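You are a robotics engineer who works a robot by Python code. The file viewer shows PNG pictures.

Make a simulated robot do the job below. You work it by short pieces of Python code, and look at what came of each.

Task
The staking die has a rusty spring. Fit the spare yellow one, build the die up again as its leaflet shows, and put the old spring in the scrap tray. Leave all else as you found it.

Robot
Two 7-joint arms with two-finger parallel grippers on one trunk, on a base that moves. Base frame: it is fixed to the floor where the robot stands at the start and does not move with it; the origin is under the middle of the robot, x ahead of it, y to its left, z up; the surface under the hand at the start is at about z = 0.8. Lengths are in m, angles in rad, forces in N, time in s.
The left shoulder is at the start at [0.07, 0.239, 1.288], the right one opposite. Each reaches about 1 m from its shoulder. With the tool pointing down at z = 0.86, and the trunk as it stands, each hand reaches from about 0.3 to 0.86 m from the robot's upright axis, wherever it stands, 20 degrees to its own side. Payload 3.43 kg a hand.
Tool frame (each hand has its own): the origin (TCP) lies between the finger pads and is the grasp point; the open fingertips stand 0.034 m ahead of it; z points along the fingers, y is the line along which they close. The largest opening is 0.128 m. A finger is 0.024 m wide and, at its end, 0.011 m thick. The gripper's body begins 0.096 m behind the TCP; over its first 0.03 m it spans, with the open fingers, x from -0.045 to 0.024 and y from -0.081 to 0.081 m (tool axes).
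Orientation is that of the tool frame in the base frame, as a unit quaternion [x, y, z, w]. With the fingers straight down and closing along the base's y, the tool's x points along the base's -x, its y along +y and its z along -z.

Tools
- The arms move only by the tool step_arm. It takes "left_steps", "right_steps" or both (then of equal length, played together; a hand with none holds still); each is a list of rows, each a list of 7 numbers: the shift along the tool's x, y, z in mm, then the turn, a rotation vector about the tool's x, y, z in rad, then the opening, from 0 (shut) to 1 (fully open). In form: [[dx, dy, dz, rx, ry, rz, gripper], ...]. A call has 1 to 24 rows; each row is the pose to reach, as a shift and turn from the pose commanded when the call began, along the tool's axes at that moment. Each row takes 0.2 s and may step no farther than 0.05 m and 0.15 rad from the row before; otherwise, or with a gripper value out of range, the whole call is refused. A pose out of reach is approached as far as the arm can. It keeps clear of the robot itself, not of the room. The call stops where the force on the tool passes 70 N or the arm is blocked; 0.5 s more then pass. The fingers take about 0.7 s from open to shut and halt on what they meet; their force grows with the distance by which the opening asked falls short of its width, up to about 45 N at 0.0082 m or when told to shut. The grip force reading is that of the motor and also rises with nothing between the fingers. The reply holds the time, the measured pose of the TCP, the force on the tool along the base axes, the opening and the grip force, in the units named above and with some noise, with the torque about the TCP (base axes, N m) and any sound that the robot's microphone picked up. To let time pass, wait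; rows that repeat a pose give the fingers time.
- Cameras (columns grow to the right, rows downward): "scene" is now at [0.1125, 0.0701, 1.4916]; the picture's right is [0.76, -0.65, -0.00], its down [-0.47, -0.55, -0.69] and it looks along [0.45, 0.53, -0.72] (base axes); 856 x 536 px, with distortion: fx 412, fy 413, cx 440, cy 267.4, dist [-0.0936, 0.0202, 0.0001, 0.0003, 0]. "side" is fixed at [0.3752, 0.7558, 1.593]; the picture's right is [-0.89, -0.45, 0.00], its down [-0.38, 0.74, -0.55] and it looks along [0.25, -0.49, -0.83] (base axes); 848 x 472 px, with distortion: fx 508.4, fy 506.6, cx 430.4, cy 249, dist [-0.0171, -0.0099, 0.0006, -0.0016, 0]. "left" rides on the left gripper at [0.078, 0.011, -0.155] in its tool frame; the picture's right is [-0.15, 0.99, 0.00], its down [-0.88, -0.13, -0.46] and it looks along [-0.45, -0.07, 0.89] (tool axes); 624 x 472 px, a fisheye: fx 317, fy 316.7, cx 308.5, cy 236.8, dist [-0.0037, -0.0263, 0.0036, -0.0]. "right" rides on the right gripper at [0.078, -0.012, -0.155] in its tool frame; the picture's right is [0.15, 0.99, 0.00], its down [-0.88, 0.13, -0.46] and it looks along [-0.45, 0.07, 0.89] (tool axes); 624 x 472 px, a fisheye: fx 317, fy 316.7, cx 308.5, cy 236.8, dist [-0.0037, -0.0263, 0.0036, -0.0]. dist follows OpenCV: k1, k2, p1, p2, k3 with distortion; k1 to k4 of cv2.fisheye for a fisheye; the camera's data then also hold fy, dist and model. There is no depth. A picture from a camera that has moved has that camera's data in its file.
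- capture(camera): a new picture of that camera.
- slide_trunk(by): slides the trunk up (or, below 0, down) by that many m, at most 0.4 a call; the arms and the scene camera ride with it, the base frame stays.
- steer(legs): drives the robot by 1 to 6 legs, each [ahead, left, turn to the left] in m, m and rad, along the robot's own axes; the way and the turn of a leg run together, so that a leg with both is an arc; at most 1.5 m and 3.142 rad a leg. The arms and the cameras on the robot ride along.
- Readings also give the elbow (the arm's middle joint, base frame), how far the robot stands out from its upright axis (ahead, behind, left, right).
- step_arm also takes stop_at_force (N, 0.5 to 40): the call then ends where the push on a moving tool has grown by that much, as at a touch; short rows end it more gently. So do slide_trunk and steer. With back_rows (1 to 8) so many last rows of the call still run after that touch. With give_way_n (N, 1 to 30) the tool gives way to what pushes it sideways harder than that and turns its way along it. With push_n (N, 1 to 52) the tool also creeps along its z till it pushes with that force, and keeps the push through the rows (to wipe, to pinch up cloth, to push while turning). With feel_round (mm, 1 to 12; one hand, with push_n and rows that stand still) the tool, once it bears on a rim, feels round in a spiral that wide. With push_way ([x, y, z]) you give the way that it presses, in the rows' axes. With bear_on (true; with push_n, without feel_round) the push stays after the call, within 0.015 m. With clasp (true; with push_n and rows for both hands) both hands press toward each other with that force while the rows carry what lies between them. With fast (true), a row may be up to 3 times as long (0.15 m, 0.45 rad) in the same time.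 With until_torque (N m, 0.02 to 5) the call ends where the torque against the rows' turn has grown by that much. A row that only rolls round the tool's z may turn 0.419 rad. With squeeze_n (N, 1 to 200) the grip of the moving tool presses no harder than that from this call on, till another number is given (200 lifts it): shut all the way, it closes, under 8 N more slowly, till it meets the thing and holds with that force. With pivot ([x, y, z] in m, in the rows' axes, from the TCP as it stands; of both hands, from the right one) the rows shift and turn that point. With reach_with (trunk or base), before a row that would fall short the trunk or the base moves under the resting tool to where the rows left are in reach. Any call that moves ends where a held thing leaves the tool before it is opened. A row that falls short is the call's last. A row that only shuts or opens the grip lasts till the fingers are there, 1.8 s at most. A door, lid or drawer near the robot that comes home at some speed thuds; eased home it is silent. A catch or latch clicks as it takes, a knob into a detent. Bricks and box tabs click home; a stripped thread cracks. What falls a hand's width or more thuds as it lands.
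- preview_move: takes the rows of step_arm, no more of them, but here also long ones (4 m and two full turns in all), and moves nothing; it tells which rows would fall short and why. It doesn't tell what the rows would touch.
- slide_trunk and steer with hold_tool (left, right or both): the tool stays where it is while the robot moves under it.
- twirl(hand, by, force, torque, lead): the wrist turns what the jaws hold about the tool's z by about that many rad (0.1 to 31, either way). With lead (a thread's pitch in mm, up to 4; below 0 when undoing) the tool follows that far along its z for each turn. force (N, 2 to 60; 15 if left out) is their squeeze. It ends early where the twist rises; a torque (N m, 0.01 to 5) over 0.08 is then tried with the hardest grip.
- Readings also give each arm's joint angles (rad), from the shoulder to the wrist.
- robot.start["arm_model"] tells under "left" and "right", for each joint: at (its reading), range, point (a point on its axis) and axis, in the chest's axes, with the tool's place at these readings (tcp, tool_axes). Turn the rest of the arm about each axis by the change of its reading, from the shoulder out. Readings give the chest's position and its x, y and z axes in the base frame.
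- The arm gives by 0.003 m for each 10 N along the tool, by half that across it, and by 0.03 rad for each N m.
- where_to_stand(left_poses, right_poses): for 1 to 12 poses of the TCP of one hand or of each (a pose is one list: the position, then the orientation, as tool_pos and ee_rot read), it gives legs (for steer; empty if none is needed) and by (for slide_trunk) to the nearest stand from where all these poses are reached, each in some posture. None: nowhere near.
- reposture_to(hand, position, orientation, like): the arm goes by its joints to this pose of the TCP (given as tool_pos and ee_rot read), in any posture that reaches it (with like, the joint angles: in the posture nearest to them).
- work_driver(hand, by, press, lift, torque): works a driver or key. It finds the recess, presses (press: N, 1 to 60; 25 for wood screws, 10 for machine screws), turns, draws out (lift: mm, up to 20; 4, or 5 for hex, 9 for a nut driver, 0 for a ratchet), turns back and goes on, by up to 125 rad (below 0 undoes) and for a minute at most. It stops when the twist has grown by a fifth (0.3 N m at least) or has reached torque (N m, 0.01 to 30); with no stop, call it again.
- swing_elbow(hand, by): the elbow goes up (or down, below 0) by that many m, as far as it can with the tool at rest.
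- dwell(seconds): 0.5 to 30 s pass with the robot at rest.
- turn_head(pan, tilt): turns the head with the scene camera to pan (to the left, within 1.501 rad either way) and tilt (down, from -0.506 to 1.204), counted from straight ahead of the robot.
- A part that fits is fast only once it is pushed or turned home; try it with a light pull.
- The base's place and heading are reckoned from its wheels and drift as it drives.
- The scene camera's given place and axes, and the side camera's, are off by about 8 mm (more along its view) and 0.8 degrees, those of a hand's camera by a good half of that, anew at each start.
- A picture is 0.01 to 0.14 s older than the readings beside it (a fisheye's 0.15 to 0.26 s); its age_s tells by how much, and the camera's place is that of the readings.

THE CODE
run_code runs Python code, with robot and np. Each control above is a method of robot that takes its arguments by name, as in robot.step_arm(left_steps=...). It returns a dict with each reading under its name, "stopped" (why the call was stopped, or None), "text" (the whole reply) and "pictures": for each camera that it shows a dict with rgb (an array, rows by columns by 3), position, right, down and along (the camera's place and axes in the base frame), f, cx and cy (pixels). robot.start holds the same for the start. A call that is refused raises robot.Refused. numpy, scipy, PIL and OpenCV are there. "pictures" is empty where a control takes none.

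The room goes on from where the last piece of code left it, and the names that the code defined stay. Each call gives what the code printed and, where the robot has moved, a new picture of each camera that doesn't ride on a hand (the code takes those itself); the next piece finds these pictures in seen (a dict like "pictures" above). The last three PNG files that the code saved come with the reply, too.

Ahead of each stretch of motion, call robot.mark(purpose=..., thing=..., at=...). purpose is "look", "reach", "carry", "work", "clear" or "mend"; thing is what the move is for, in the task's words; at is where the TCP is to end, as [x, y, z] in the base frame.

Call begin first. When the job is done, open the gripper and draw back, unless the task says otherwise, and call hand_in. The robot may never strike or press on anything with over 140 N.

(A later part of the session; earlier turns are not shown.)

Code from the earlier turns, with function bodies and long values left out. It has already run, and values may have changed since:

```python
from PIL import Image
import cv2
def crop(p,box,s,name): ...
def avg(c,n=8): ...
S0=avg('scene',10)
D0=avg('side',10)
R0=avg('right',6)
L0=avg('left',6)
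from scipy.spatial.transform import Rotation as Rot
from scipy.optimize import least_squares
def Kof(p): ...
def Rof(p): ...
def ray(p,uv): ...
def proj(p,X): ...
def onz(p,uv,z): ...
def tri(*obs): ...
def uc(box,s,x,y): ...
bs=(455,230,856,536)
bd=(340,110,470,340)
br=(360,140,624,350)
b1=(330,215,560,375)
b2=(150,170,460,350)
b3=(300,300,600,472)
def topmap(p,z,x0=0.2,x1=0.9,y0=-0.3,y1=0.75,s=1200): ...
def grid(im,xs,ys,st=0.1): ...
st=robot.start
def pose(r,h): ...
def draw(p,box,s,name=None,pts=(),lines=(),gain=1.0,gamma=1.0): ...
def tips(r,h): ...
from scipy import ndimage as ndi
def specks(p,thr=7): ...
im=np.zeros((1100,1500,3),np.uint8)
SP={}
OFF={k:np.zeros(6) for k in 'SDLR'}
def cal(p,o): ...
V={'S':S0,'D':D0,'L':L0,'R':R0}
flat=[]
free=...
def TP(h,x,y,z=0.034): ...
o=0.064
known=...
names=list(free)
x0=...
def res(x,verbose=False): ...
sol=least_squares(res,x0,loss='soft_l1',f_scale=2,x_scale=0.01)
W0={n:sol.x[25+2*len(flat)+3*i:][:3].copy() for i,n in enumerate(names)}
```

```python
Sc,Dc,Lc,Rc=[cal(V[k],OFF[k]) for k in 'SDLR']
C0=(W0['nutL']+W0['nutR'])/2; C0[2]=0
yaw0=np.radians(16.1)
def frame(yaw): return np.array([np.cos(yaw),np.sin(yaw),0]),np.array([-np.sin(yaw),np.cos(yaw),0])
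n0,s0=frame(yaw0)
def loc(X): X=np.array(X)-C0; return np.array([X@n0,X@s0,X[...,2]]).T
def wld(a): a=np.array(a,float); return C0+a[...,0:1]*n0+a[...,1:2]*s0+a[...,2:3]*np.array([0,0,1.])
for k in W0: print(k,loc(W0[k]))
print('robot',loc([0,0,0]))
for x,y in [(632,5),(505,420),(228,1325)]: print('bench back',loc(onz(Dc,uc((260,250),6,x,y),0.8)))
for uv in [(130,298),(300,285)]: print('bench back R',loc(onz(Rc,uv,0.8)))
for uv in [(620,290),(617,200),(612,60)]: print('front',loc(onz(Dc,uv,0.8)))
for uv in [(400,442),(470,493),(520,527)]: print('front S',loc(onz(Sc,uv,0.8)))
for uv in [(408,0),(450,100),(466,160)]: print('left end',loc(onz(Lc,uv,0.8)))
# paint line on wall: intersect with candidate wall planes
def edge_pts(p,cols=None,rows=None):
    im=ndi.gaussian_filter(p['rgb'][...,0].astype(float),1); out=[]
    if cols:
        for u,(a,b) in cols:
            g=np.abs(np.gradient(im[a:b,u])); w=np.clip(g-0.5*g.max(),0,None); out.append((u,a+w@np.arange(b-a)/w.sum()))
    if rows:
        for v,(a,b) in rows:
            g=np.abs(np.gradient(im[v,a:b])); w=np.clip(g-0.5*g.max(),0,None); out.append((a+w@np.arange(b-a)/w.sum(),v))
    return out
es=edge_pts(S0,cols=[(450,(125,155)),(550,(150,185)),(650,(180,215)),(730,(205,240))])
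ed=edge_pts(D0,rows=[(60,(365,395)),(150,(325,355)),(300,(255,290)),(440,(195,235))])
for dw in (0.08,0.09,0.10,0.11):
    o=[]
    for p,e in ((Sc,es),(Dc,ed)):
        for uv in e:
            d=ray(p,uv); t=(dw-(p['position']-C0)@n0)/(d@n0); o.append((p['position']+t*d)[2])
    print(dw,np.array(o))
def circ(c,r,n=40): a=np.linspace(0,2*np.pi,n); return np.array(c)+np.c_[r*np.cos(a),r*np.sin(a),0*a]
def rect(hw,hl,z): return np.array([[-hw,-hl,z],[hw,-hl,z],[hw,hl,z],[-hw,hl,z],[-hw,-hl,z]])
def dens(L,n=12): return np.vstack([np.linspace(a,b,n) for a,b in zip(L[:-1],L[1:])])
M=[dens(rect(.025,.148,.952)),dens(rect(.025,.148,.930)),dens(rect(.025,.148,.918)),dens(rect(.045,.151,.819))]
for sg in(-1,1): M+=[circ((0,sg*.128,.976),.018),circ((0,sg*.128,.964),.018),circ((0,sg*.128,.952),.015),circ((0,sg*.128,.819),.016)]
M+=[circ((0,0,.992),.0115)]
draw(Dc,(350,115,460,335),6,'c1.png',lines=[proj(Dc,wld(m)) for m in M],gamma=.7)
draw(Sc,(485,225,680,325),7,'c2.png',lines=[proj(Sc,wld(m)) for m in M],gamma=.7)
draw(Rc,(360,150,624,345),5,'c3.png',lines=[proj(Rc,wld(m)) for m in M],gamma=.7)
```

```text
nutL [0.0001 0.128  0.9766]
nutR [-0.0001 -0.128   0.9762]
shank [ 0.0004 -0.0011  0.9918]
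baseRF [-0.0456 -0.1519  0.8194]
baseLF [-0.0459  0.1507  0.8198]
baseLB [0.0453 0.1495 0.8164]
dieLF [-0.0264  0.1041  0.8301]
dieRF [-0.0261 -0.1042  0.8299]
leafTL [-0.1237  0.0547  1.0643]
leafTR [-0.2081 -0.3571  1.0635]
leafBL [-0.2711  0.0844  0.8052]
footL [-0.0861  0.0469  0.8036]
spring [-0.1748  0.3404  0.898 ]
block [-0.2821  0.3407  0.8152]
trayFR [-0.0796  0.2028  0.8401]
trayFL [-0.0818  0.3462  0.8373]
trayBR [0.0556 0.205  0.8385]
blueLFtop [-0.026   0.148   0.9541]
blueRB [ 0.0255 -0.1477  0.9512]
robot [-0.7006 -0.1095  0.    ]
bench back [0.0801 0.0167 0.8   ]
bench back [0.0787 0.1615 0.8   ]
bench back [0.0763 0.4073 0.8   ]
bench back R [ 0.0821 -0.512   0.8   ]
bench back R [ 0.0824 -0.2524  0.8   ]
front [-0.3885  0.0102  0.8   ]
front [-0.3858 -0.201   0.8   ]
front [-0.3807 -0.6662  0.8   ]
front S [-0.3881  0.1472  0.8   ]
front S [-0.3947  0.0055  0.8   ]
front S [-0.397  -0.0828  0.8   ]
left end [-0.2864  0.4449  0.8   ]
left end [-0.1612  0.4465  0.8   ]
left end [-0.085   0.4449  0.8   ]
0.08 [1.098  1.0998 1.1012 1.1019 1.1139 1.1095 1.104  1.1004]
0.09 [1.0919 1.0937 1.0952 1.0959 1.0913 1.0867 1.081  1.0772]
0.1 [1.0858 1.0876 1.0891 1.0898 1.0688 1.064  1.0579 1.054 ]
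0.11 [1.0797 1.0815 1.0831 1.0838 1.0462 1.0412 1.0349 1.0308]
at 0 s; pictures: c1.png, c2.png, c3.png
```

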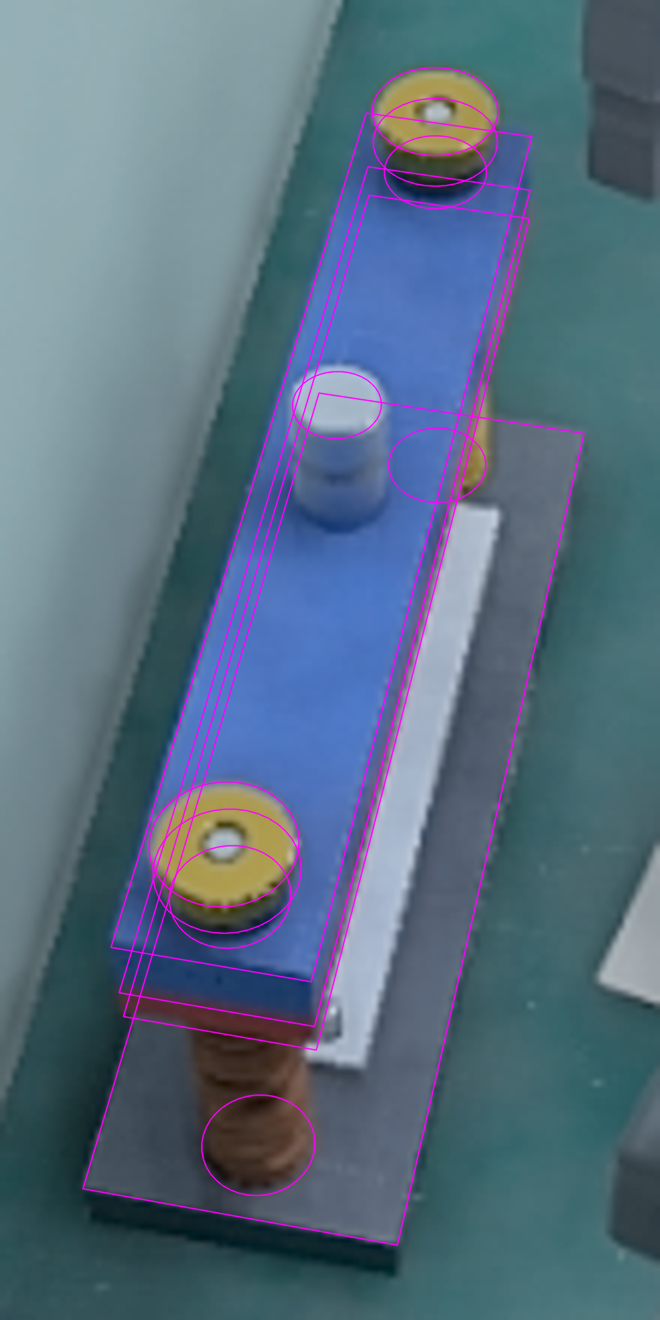

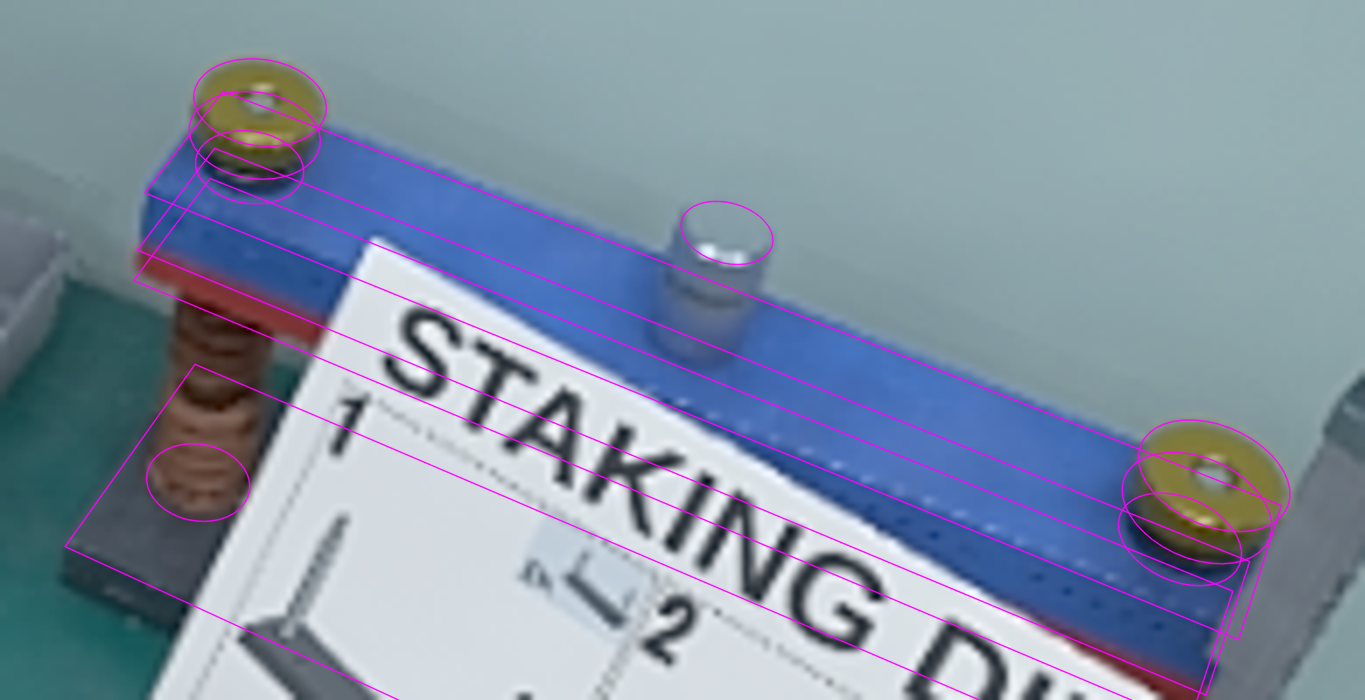

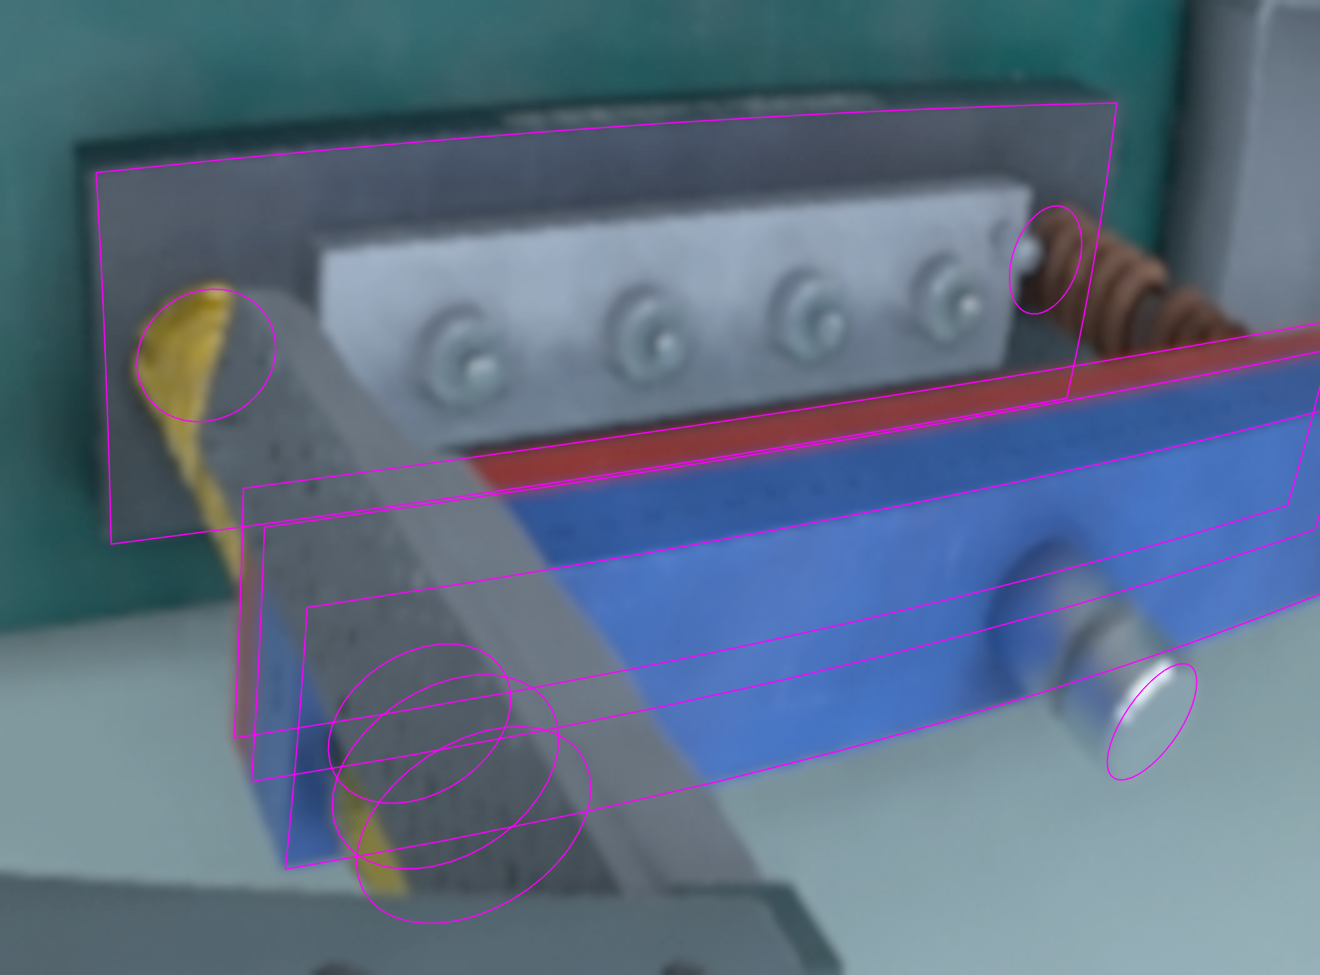

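```python
LAST=[st]
def show(r):
    LAST[0]=r
    if r.get('stopped'): print('STOPPED:',r['stopped'])
    print(r['text'])
    return r
def brief(r,hs=('left','right')):
    LAST[0]=r
    if r.get('stopped'): print('STOPPED:',r['stopped'])
    std=('clock','left_','right_','trunk','robot x','stands out','chest','head pan')
    for l in r['text'].split('\n'):
        if l.strip() and not l.startswith(std): print('  >',l)
    for h in hs:
        t,R=pose(r,h); e=Rot.from_matrix(R@Rdown(yaw0).T).as_rotvec()
        print(f"t={r['clock']} {h} loc",loc(t),'rot(n,s,z)deg',np.round(np.degrees([e@n0,e@s0,e[2]]),2),'open',r[h+'_opening'],'grip',r[h+'_finger_force'],'F(n,s,z)',np.round(lv(r[h+'_ft_force']),1),'M',np.round(lv(r[h+'_moment']),2),'elbow',loc(r[h+'_elbow']))
    return r
def lv(v): v=np.array(v,float); return np.array([v@n0,v@s0,v[2]])
def Rdown(yaw): return Rot.from_euler('z',yaw).as_matrix()@np.diag([-1.,1,-1])
def leafgap(r,h):
    t,R=pose(r,h); w=t-0.236*R[:,2]; e=np.array(r[h+'_elbow'])
    A=np.linspace(e,w,40); B=np.linspace(W0['leafTL'],W0['leafTR'],60)
    return np.round(np.min(np.linalg.norm(A[:,None]-B[None],axis=2)),3)
brief(st); print(leafgap(st,'right'))
robot.mark(purpose='reach',thing='knurled nuts of the staking die',at=[float(v) for v in W0['nutR']+[0,0,0.022]])
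r=show(robot.slide_trunk(by=0.13,hold_tool='both')); brief(r); print(leafgap(r,'right'))
```

```text
t=0.0 left loc [-0.1592  0.2675  0.9936] rot(n,s,z)deg [  0.     0.   -15.99] open 0.1282 grip 0.0 F(n,s,z) [-0.1  0.   0. ] M [0.01 0.03 0.01] elbow [-0.4132  0.4967  1.2297]
t=0.0 right loc [-0.0735 -0.2193  0.9714] rot(n,s,z)deg [  0.    0.  -16.1] open 0.1276 grip 0.0 F(n,s,z) [-0.  -0.1  0.6] M [ 0.04 -0.04  0.01] elbow [-0.3211 -0.4293  1.1013]
0.079
clock: 2.6
left_tool_pos: [0.4144, 0.5117, 0.9929]
left_ee_rot: [-0.001, 1.0, 0.0, -0.001]
left_ft_force: [0.2, -0.2, 0.5]
left_moment: [-0.02, -0.03, -0.03]
left_opening: 0.1282
left_finger_force: 0.1
left_joint angles: [0.023, 1.262, -0.29, 2.005, 1.178, -1.471, 0.503]
left_elbow: [0.1051, 0.6443, 1.2789]
right_tool_pos: [0.6328, 0.0694, 0.9693]
right_ee_rot: [0.0, 1.0, -0.001, -0.001]
right_ft_force: [0.2, -0.2, 0.3]
right_moment: [0.0, -0.02, 0.01]
right_opening: 0.1276
right_finger_force: 0.1
right_joint angles: [0.941, -0.023, -1.065, 1.201, 0.789, -1.735, 0.988]
right_elbow: [0.4242, -0.2001, 1.177]
trunk travel left (down, up): [-0.898, 0.042]
robot x, y, heading: [-0.0004, -0.0015, -0.002]
stands out: [0.687, 0.299, 0.73, 0.305]
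chest position: [0.0046, 0.0031, 1.4144]
chest axes: [[1.0, 0.0, -0.0034], [0.0, 1.0, -0.0023], [0.0034, 0.0023, 1.0]]
head pan, tilt: [0.859, 0.801]
t=2.6 left loc [-0.1605  0.2673  0.9929] rot(n,s,z)deg [  0.02   0.11 -15.99] open 0.1282 grip 0.1 F(n,s,z) [ 0.1 -0.2  0.5] M [-0.03 -0.02 -0.03] elbow [-0.4209  0.4804  1.2789]
t=2.6 right loc [-0.0733 -0.2183  0.9693] rot(n,s,z)deg [ -0.1    0.13 -16.1 ] open 0.1276 grip 0.1 F(n,s,z) [ 0.1 -0.2  0.3] M [-0.01 -0.02  0.01] elbow [-0.3485 -0.4193  1.177 ]
0.128
at 3 s; pictures: scene, side
```

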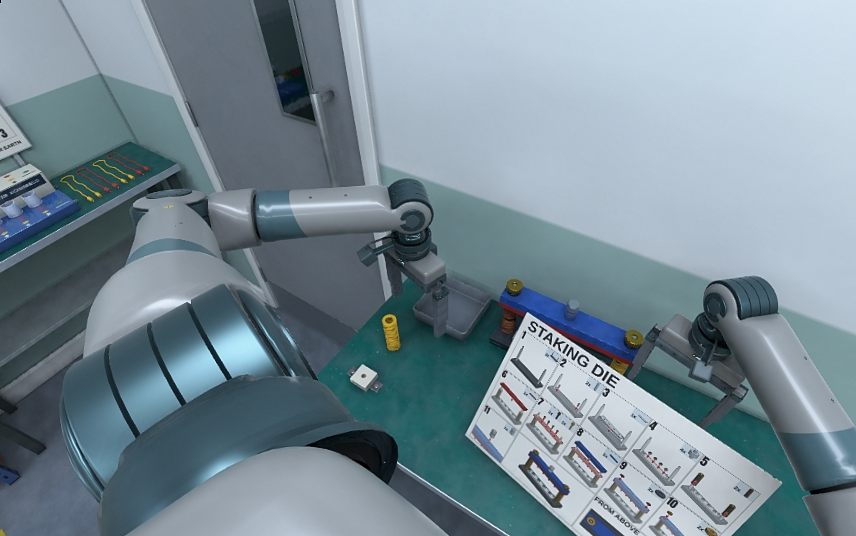

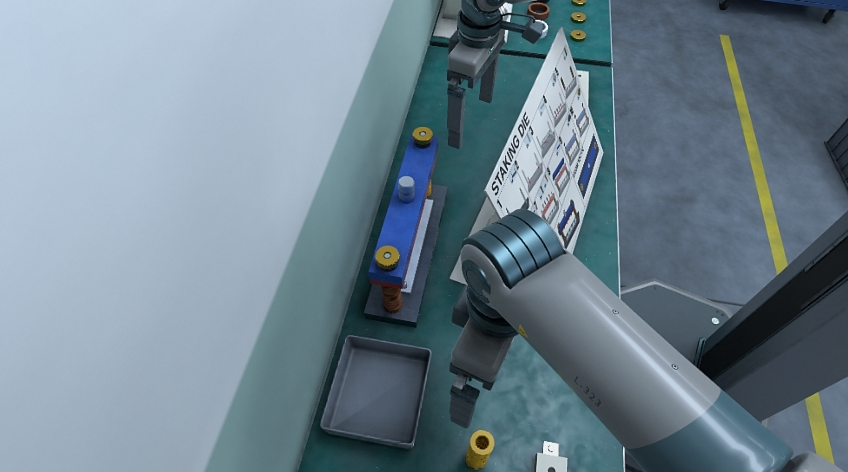

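```python
S1=avg('scene',6)
r=show(robot.steer(legs=[[-0.011,0.079,0.283]],hold_tool='both')); brief(r); print(leafgap(r,'right'))
robot.mark(purpose='look',thing='staking die and its leaflet',at=[float(v) for v in r['left_tool_pos']])
r=robot.turn_head(pan=0.05,tilt=0.85); brief(r)
```

```text
clock: 5.8
left_tool_pos: [0.4143, 0.5111, 0.9944]
left_ee_rot: [-0.001, 1.0, 0.0, -0.003]
left_ft_force: [-0.4, -0.3, 0.3]
left_moment: [-0.01, 0.01, 0.01]
left_opening: 0.1282
left_finger_force: 0.0
left_joint angles: [0.595, 0.705, -0.674, 1.892, 0.937, -1.874, 0.473]
left_elbow: [0.1063, 0.6372, 1.1503]
right_tool_pos: [0.6334, 0.069, 0.9711]
right_ee_rot: [-0.001, 1.0, -0.001, 0.0]
right_ft_force: [-0.9, -0.4, -0.8]
right_moment: [0.0, 0.01, 0.0]
right_opening: 0.1276
right_finger_force: 0.1
right_joint angles: [0.796, 0.459, -0.871, 1.569, 0.867, -1.794, 1.063]
right_elbow: [0.4464, -0.2117, 1.158]
trunk travel left (down, up): [-0.898, 0.042]
robot x, y, heading: [-0.0208, 0.077, 0.283]
stands out: [0.681, 0.299, 0.589, 0.494]
chest position: [-0.0159, 0.0786, 1.4176]
chest axes: [[0.9594, 0.282, -0.0039], [-0.282, 0.9594, -0.0003], [0.0036, 0.0013, 1.0]]
head pan, tilt: [0.859, 0.801]
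t=5.8 left loc [-0.1608  0.2667  0.9944] rot(n,s,z)deg [  0.05   0.34 -15.99] open 0.1282 grip 0.0 F(n,s,z) [-0.5 -0.2  0.3] M [-0.01  0.01  0.01] elbow [-0.4217  0.4733  1.1503]
t=5.8 right loc [-0.0729 -0.2188  0.9711] rot(n,s,z)deg [ -0.11   0.02 -15.99] open 0.1276 grip 0.1 F(n,s,z) [-1.  -0.1 -0.8] M [0.   0.01 0.  ] elbow [-0.3304 -0.4366  1.158 ]
0.116
t=7.3 left loc [-0.1607  0.2669  0.9943] rot(n,s,z)deg [ -0.07   0.36 -15.87] open 0.1282 grip 0.1 F(n,s,z) [-1.  -0.2  0.4] M [ 0.01 -0.01  0.01] elbow [-0.4217  0.4733  1.1503]
t=7.3 right loc [-0.0727 -0.2187  0.9711] rot(n,s,z)deg [ -0.11   0.02 -15.99] open 0.1276 grip 0.1 F(n,s,z) [-0.1 -0.3  0.3] M [ 0.04 -0.   -0.02] elbow [-0.3304 -0.4366  1.158 ]
at 7 s; pictures: scene, side
```

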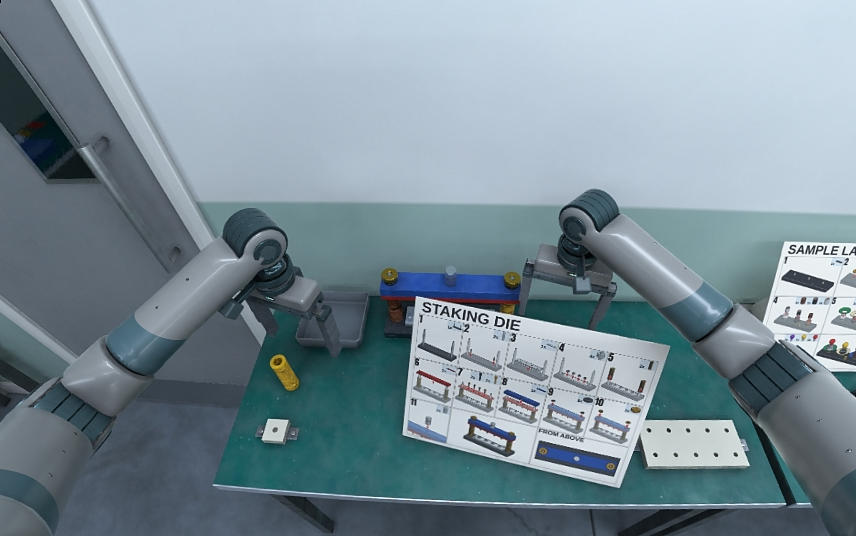

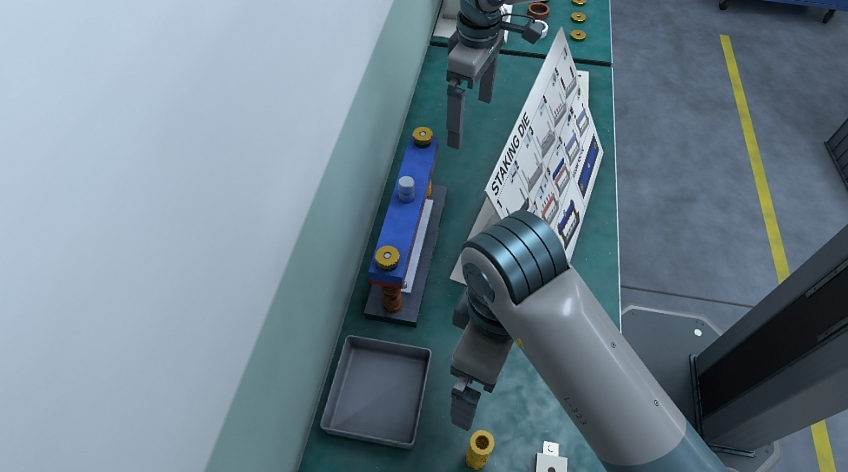

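```python
S2=avg('scene',12); L2=avg('left',6); R2=avg('right',6); D2=avg('side',6)
st2=LAST[0]
crop(S2,(395,290,680,495),5.5,'c1.png')
draw(cal(S2,OFF['S']),(370,255,540,345),8,'c2.png',lines=[proj(cal(S2,OFF['S']),wld(m)) for m in M],gamma=.7)
Rc2=cal(R2,OFF['R'])
draw(Rc2,(360,150,624,345),5,'c3.png',lines=[proj(Rc2,wld(m)) for m in M],gamma=.7)
for nm,p0,p2 in (('L',L0,L2),('R',R0,R2)):
    a=specks(p0,5); b=specks(p2,5)
    A=onz(cal(p0,OFF[nm]),a[:,:2],0.7996); B=onz(cal(p2,OFF[nm]),b[:,:2],0.7996)
    for x,s in zip(A,a[:,2]):
        d=np.linalg.norm(B-x,axis=1); j=d.argmin()
        if d[j]<0.012 and s>7: print(nm,loc(x)[:2],np.round(lv(B[j]-x)[:2]*1000,1))
```

```text
L [-0.3342  0.2916] [-1. -2.]
L [-0.2402  0.3958] [-1. -2.]
L [-0.3468  0.1824] [-1.3 -5.4]
L [-0.2343  0.4088] [-0.6 -1.9]
L [-0.2262  0.4249] [-0.7 -2. ]
L [-0.2423  0.3725] [-0.8 -1.9]
L [-0.2748  0.2811] [-1.  -1.9]
L [-0.2278  0.3693] [-0.8 -1.5]
L [-0.2788  0.247 ] [-0.4 -0.9]
L [-0.2099  0.3619] [-0.7 -2. ]
L [-0.3045  0.1657] [-0.2 -3.5]
L [-0.2044  0.3418] [-0.8 -1.7]
L [-0.2648  0.2109] [-1.  -1.7]
L [-0.3032  0.1446] [-1.8 -1.9]
L [-0.2943  0.1561] [-1.1 -1.9]
L [-0.3097  0.1285] [-1.1 -1.8]
L [-0.159   0.4016] [-0.9 -2.1]
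L [-0.3331  0.035 ] [-1.3 -1.6]
L [-0.3705 -0.0682] [-1.5 -1.9]
L [-0.3652 -0.1403] [-1.3 -1.9]
L [-0.2058  0.1044] [-1.  -1.9]
L [-0.1412  0.2324] [-1.3 -2. ]
L [-0.1489  0.1517] [-0.9 -1.9]
L [-0.126   0.1628] [-1.1 -1.9]
R [-0.2683 -0.6284] [-9.2 -1.5]
R [-0.1934 -0.4409] [-0.5 -2.2]
R [-0.1894 -0.4303] [-0.7 -2.2]
R [-0.1885 -0.4565] [-0.6 -2.2]
R [-0.1144 -0.3877] [-0.5 -2.4]
R [-0.1198 -0.5289] [-0.7 -2.3]
R [-0.0587 -0.3945] [-0.7 -2.4]
R [-0.0974 -0.6529] [-1.7 -2.2]
R [-0.0734 -0.5632] [-0.7 -2.5]
R [ 0.0179 -0.2817] [-0.2 -2.7]
R [ 0.0663 -0.5798] [0.5 1.8]
R [ 0.0864 -0.4351] [-0.1 -6.2]
R [ 0.0968 -0.3937] [1.4 1.2]
R [ 0.0986 -0.3853] [1.4 1.3]
R [ 0.1011 -0.3753] [-1.1 -8.7]
at 7 s; pictures: c1.png, c2.png, c3.png
```

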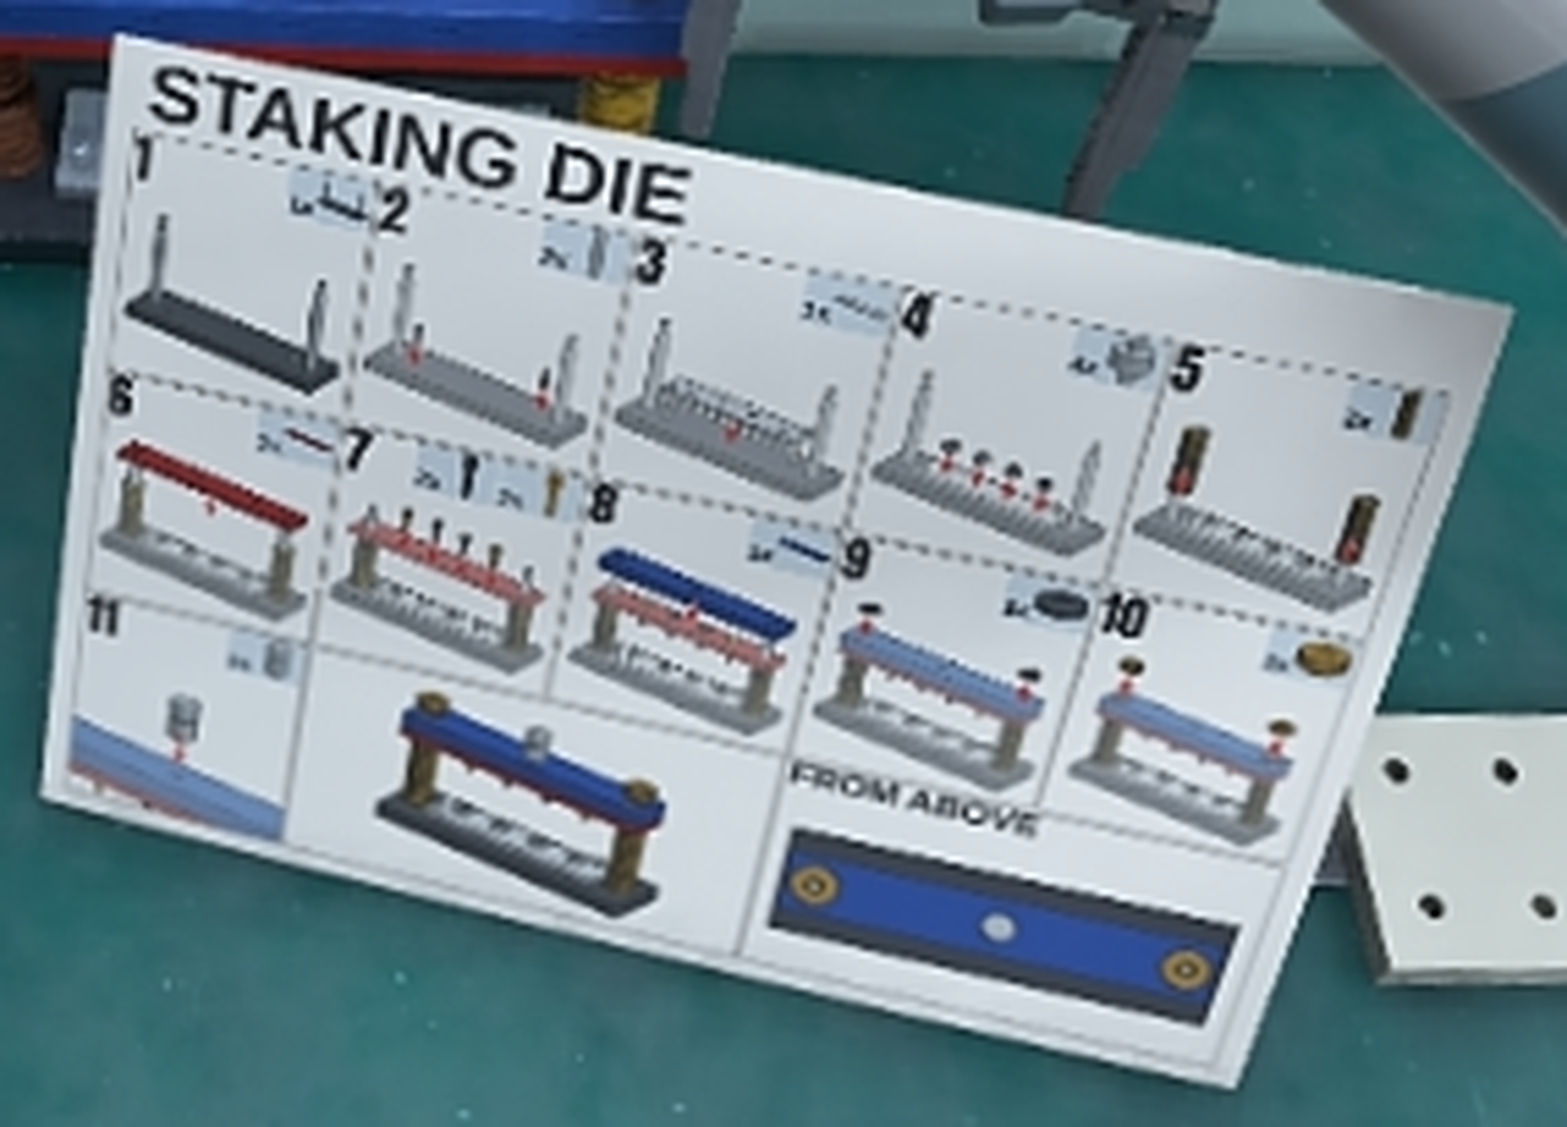

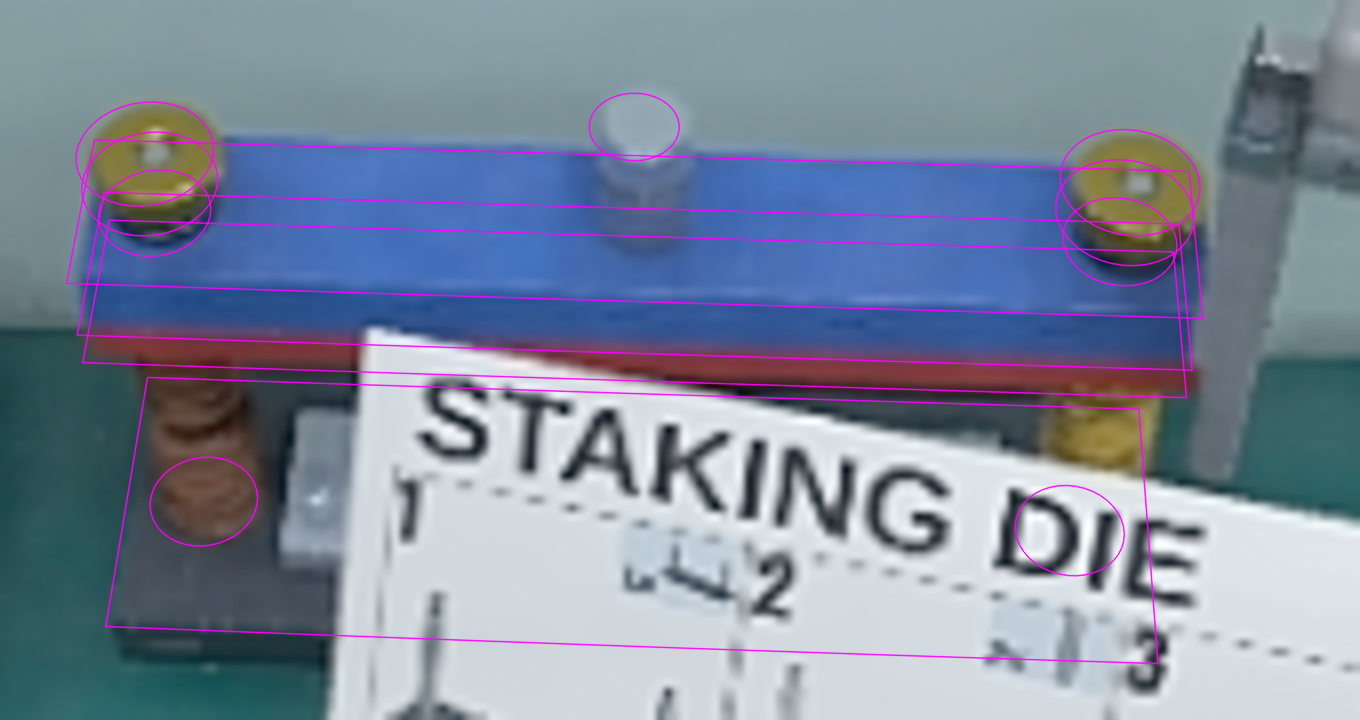

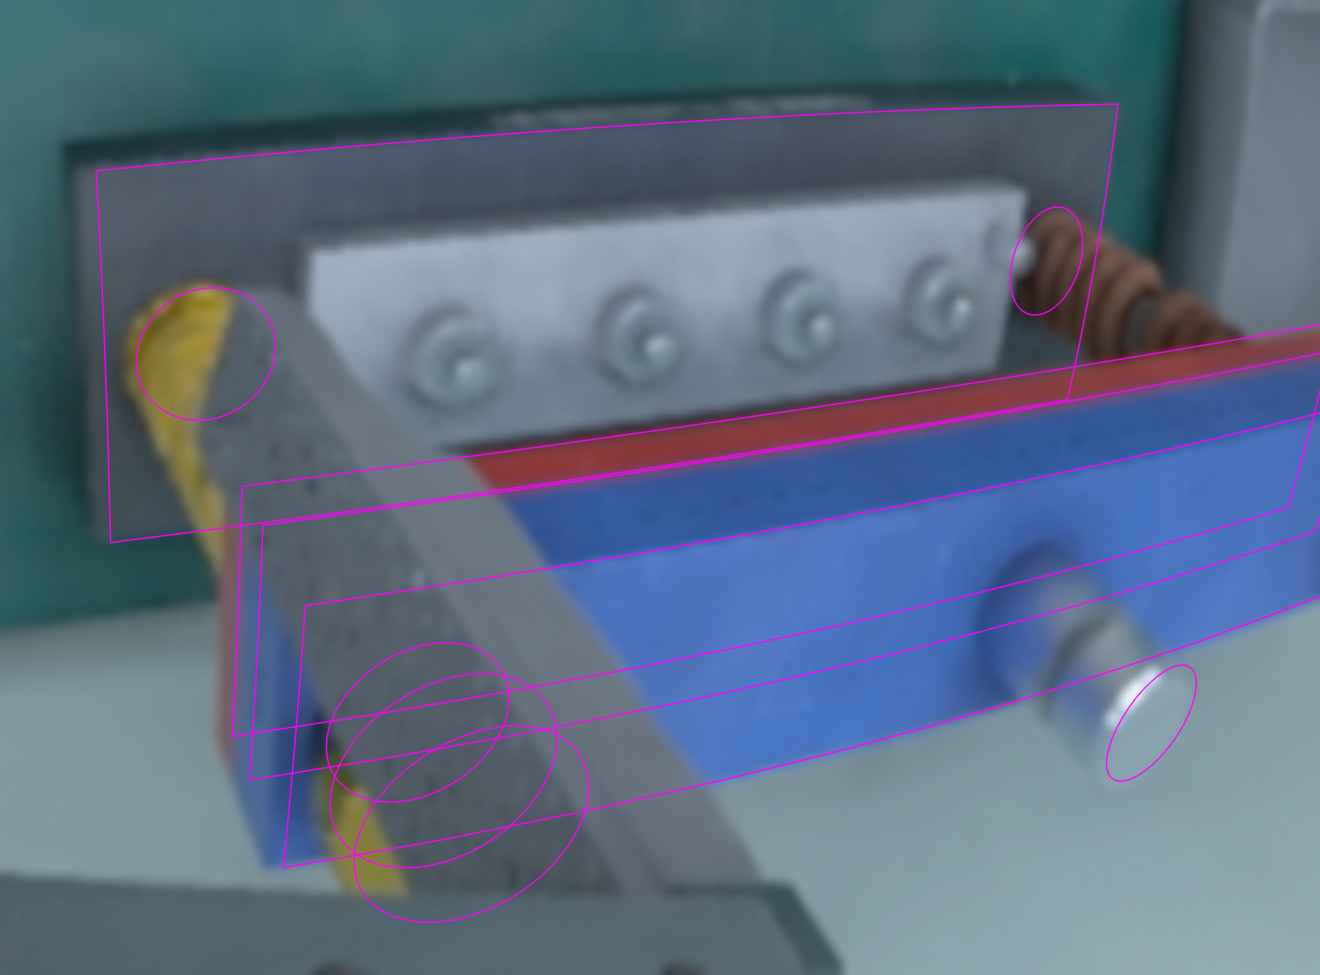

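```python
DRIFT=-0.0007*n0-0.0022*s0
C0=C0+DRIFT
for k in W0: W0[k]=W0[k]+DRIFT
def side(n=4):
    p=cal(avg('side',n),OFF['D']); p['position']=p['position']+DRIFT; return p
def hand(h,n=4): return cal(avg(h,n),OFF[h[0].upper()])
def now(): return LAST[0]
OPEN={'left':1.0,'right':1.0}
def rounded(P,rad):
    P=[np.array(p,float) for p in P]; out=[P[0]]
    for i in range(1,len(P)-1):
        a,b,c=P[i-1],P[i],P[i+1]; r=rad[i-1] if np.ndim(rad) else rad
        la,lc=np.linalg.norm(b-a),np.linalg.norm(c-b)
        ra=min(r,la*(1 if i==1 else .5)); rc=min(r,lc*(1 if i==len(P)-2 else .5))
        p0=b+(a-b)/la*ra; p2=b+(c-b)/lc*rc
        out+=[(1-t)**2*p0+2*t*(1-t)*b+t*t*p2 for t in np.linspace(0,1,15)]
    out.append(P[-1]); return np.array(out)
def ease(n,a=0.3):
    t=(np.arange(n*20)+.5)/(n*20); v=np.minimum(1,np.minimum(t,1-t)/a); v=v*v*(3-2*v)+0.02
    c=np.cumsum(v)/v.sum(); return c[19::20]
def sm(x): x=np.clip(x,0,1); return x*x*(3-2*x)
def plan(h,way,n,psi=None,width=None,rad=0.04,turn=(0,1),opn=(0,1),Rt=None,verbose=False):
    """way: local waypoints; psi: final yaw (deg) from the bench normal; width: final opening in m"""
    t0,R0_=pose(now(),h)
    Pp=rounded([t0]+[wld(w) for w in way],rad)
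    L=np.r_[0,np.cumsum(np.linalg.norm(np.diff(Pp,axis=0),axis=1))]
    if Rt is None: Rt=R0_ if psi is None else Rdown(yaw0+np.radians(psi))
    rv=Rot.from_matrix(R0_.T@Rt).as_rotvec()
    g0=OPEN[h]; g1=g0 if width is None else width/0.128
    rows=[]
    for k,u in enumerate(ease(n)):
        p=np.array([np.interp(u*L[-1],L,Pp[:,i]) for i in range(3)])
        f=np.clip((u-turn[0])/(turn[1]-turn[0]),0,1); g=g0+(g1-g0)*np.clip((u-opn[0])/(opn[1]-opn[0]),0,1)
        rows.append([*(R0_.T@(p-t0)*1000),*(rv*f),float(np.clip(g,0,1))])
        if verbose: print(loc(p),round(np.degrees(np.linalg.norm(rv*f)),1),round(g*.128,3))
    rows=np.array(rows); d=np.diff(np.vstack([np.zeros(7),rows]),axis=0)
    print(h,'len',round(L[-1],3),'max step mm',np.linalg.norm(d[:,:3],axis=1).max().round(1),'rad',np.linalg.norm(d[:,3:6],axis=1).max().round(3))
    return rows.tolist()
LOG=[]
def go(left=None,right=None,**kw):
    a={}
    if left is not None: a['left_steps']=left
    if right is not None: a['right_steps']=right
    r=robot.step_arm(**a,**kw); LOG.append(r)
    if left is not None: OPEN['left']=left[-1][6]
    if right is not None: OPEN['right']=right[-1][6]
    brief(r,[h for h,x in (('left',left),('right',right)) if x is not None]); return r
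def mark(p,thing,a): robot.mark(purpose=p,thing=thing,at=[float(v) for v in wld(a)])
lrows=plan('left',[(-0.10,0.215,1.045),(0,0.128,1.035)],9,psi=0,width=0.056,verbose=True)
rrows=plan('right',[(-0.065,-0.21,1.045),(0,-0.128,1.035)],9,psi=0,width=0.056,turn=(0.25,1),verbose=True)
print(robot.preview_move(left_steps=lrows,right_steps=rrows)['text'])
mark('reach','knurled nuts of the staking die',(0,0.128,1.035))
r=go(lrows,rrows); print(leafgap(r,'right'),leafgap(r,'left'))
L3raw=avg('left',6); R3raw=avg('right',6); st3=r
L3=cal(L3raw,OFF['L']); R3=cal(R3raw,OFF['R'])
draw(L3,(0,0,624,472),2,'c1.png',lines=[proj(L3,wld(m)) for m in M],gamma=.8)
draw(R3,(0,0,624,472),2,'c2.png',lines=[proj(R3,wld(m)) for m in M],gamma=.8)
```

```text
[-0.1571  0.2665  0.9967] 0.3 0.127
[-0.144   0.2547  1.0078] 1.8 0.12
[-0.1225  0.2353  1.0259] 4.2 0.109
[-0.098   0.2135  1.0392] 6.7 0.098
[-0.0715  0.1902  1.0421] 9.2 0.086
[-0.0448  0.167   1.0395] 11.7 0.075
[-0.0191  0.1447  1.0369] 14.1 0.064
[-0.0035  0.131   1.0353] 15.6 0.057
[-0.     0.128  1.035] 15.9 0.056
left len 0.226 max step mm 35.5 rad 0.044
[-0.0717 -0.2163  0.9744] 0.0 0.127
[-0.0703 -0.2149  0.9896] 0.0 0.12
[-0.0675 -0.2122  1.0142] 0.3 0.109
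[-0.0586 -0.2016  1.0354] 3.7 0.098
[-0.043  -0.1823  1.0415] 7.0 0.086
[-0.0269 -0.162   1.0391] 10.4 0.075
[-0.0115 -0.1425  1.0368] 13.6 0.064
[-0.0021 -0.1306  1.0353] 15.6 0.057
[ 0.    -0.128  1.035] 16.0 0.056
right len 0.165 max step mm 26.0 rad 0.059
every row is in reach
  > left joints allow a turn about the tool's z of: [3.84, -2.443]
  > right joints allow a turn about the tool's z of: [2.443, -3.84]
t=10.7 left loc [-0.0005  0.1296  1.0345] rot(n,s,z)deg [ 0.23 -0.03 -0.  ] open 0.0558 grip 0.0 F(n,s,z) [ 0.1 -0.   0.7] M [ 0.01 -0.    0.05] elbow [-0.2705  0.3395  1.2257]
t=10.7 right loc [-0.0013 -0.1276  1.0358] rot(n,s,z)deg [0.02 0.11 0.11] open 0.0556 grip 0.0 F(n,s,z) [-0.2 -0.9  0. ] M [-0.   -0.04 -0.03] elbow [-0.2507 -0.3592  1.2366]
0.178 0.239
at 11 s; pictures: scene, side, c1.png, c2.png
```

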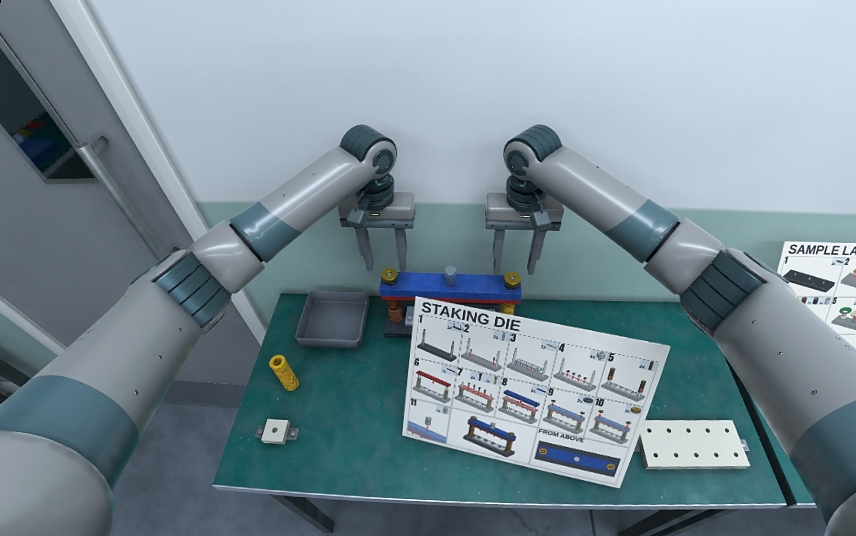

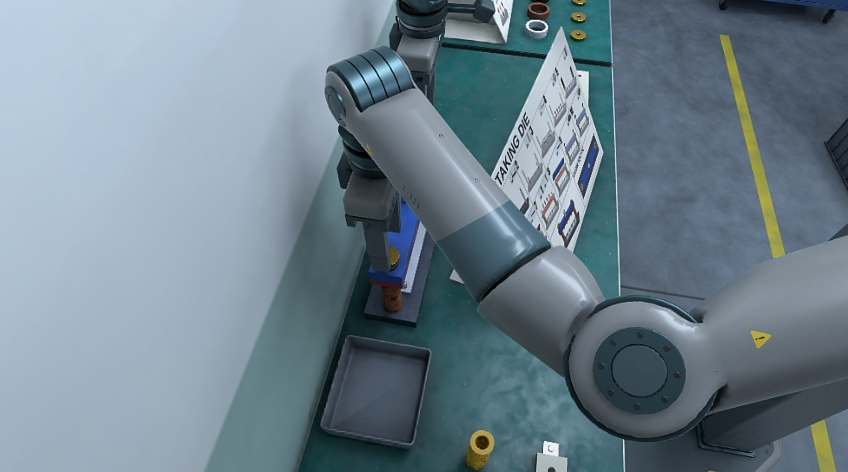

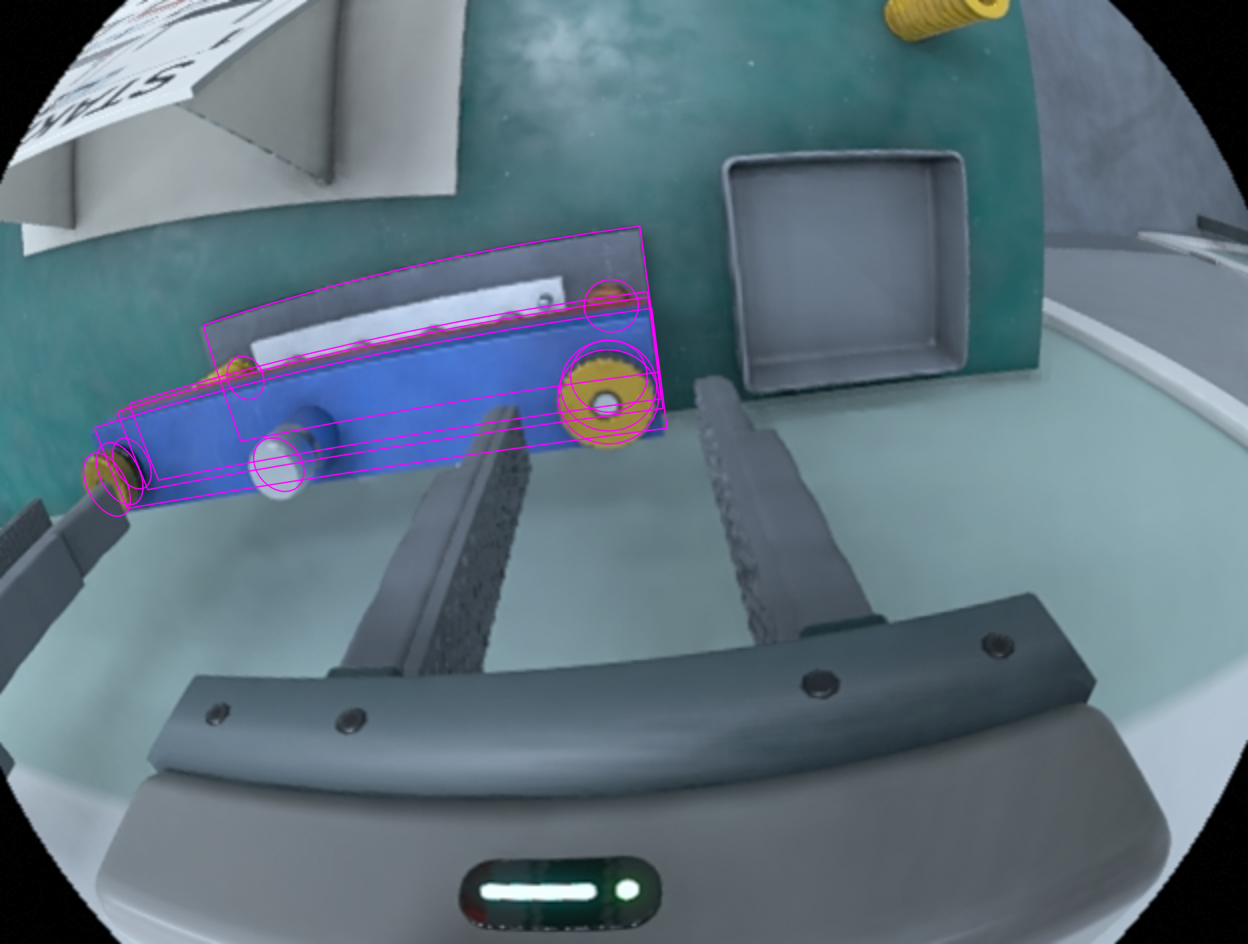

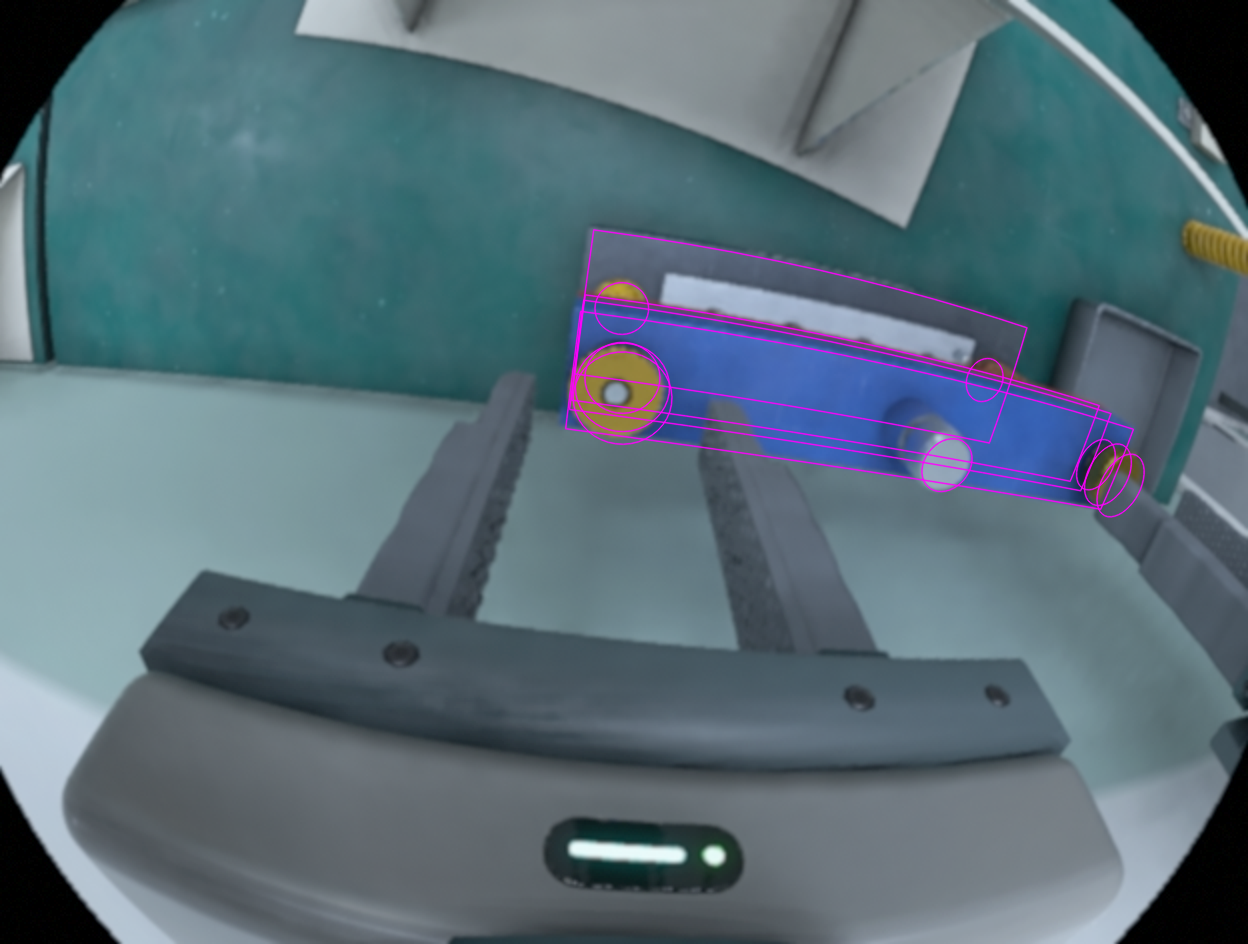

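```python
def avg(c,n=8):
    ps=[robot.capture(camera=c)['pictures'][c] for i in range(n)]
    p=dict(ps[-1]); p['rgb']=np.clip(np.mean([q['rgb'].astype(np.float32) for q in ps],0)+.5,0,255).astype(np.uint8)
    for k in ('position','right','down','along'): p[k]=np.mean([q[k] for q in ps],0)
    p['sd']=np.std([q['position'] for q in ps],0)
    return p
L3raw=avg('left',10); R3raw=avg('right',10); S3raw=avg('scene',10); print(L3raw['sd'],R3raw['sd'])
L3=cal(L3raw,OFF['L']); R3=cal(R3raw,OFF['R'])
for p,h in ((L3raw,'left'),(R3raw,'right')):
    t,R=pose(st3,h); print(R.T@(p['position']-t))
a=draw(L3,(245,135,365,255),7,gamma=.8,pts=proj(L3,tips(st3,'left'))); b=draw(R3,(250,135,370,255),7,gamma=.8,pts=proj(R3,tips(st3,'right')))
Image.fromarray(np.hstack([a,b])).save('c1.png')
a=draw(L3,(30,200,100,270),12,gamma=.6); b=draw(R3,(520,200,590,270),12,gamma=.6)
Image.fromarray(np.hstack([a,b])).save('c2.png')
```

```text
[0. 0. 0.] [0. 0. 0.]
[ 0.0771  0.0112 -0.1553]
[ 0.0784 -0.0125 -0.1555]
at 11 s; pictures: c1.png, c2.png
```

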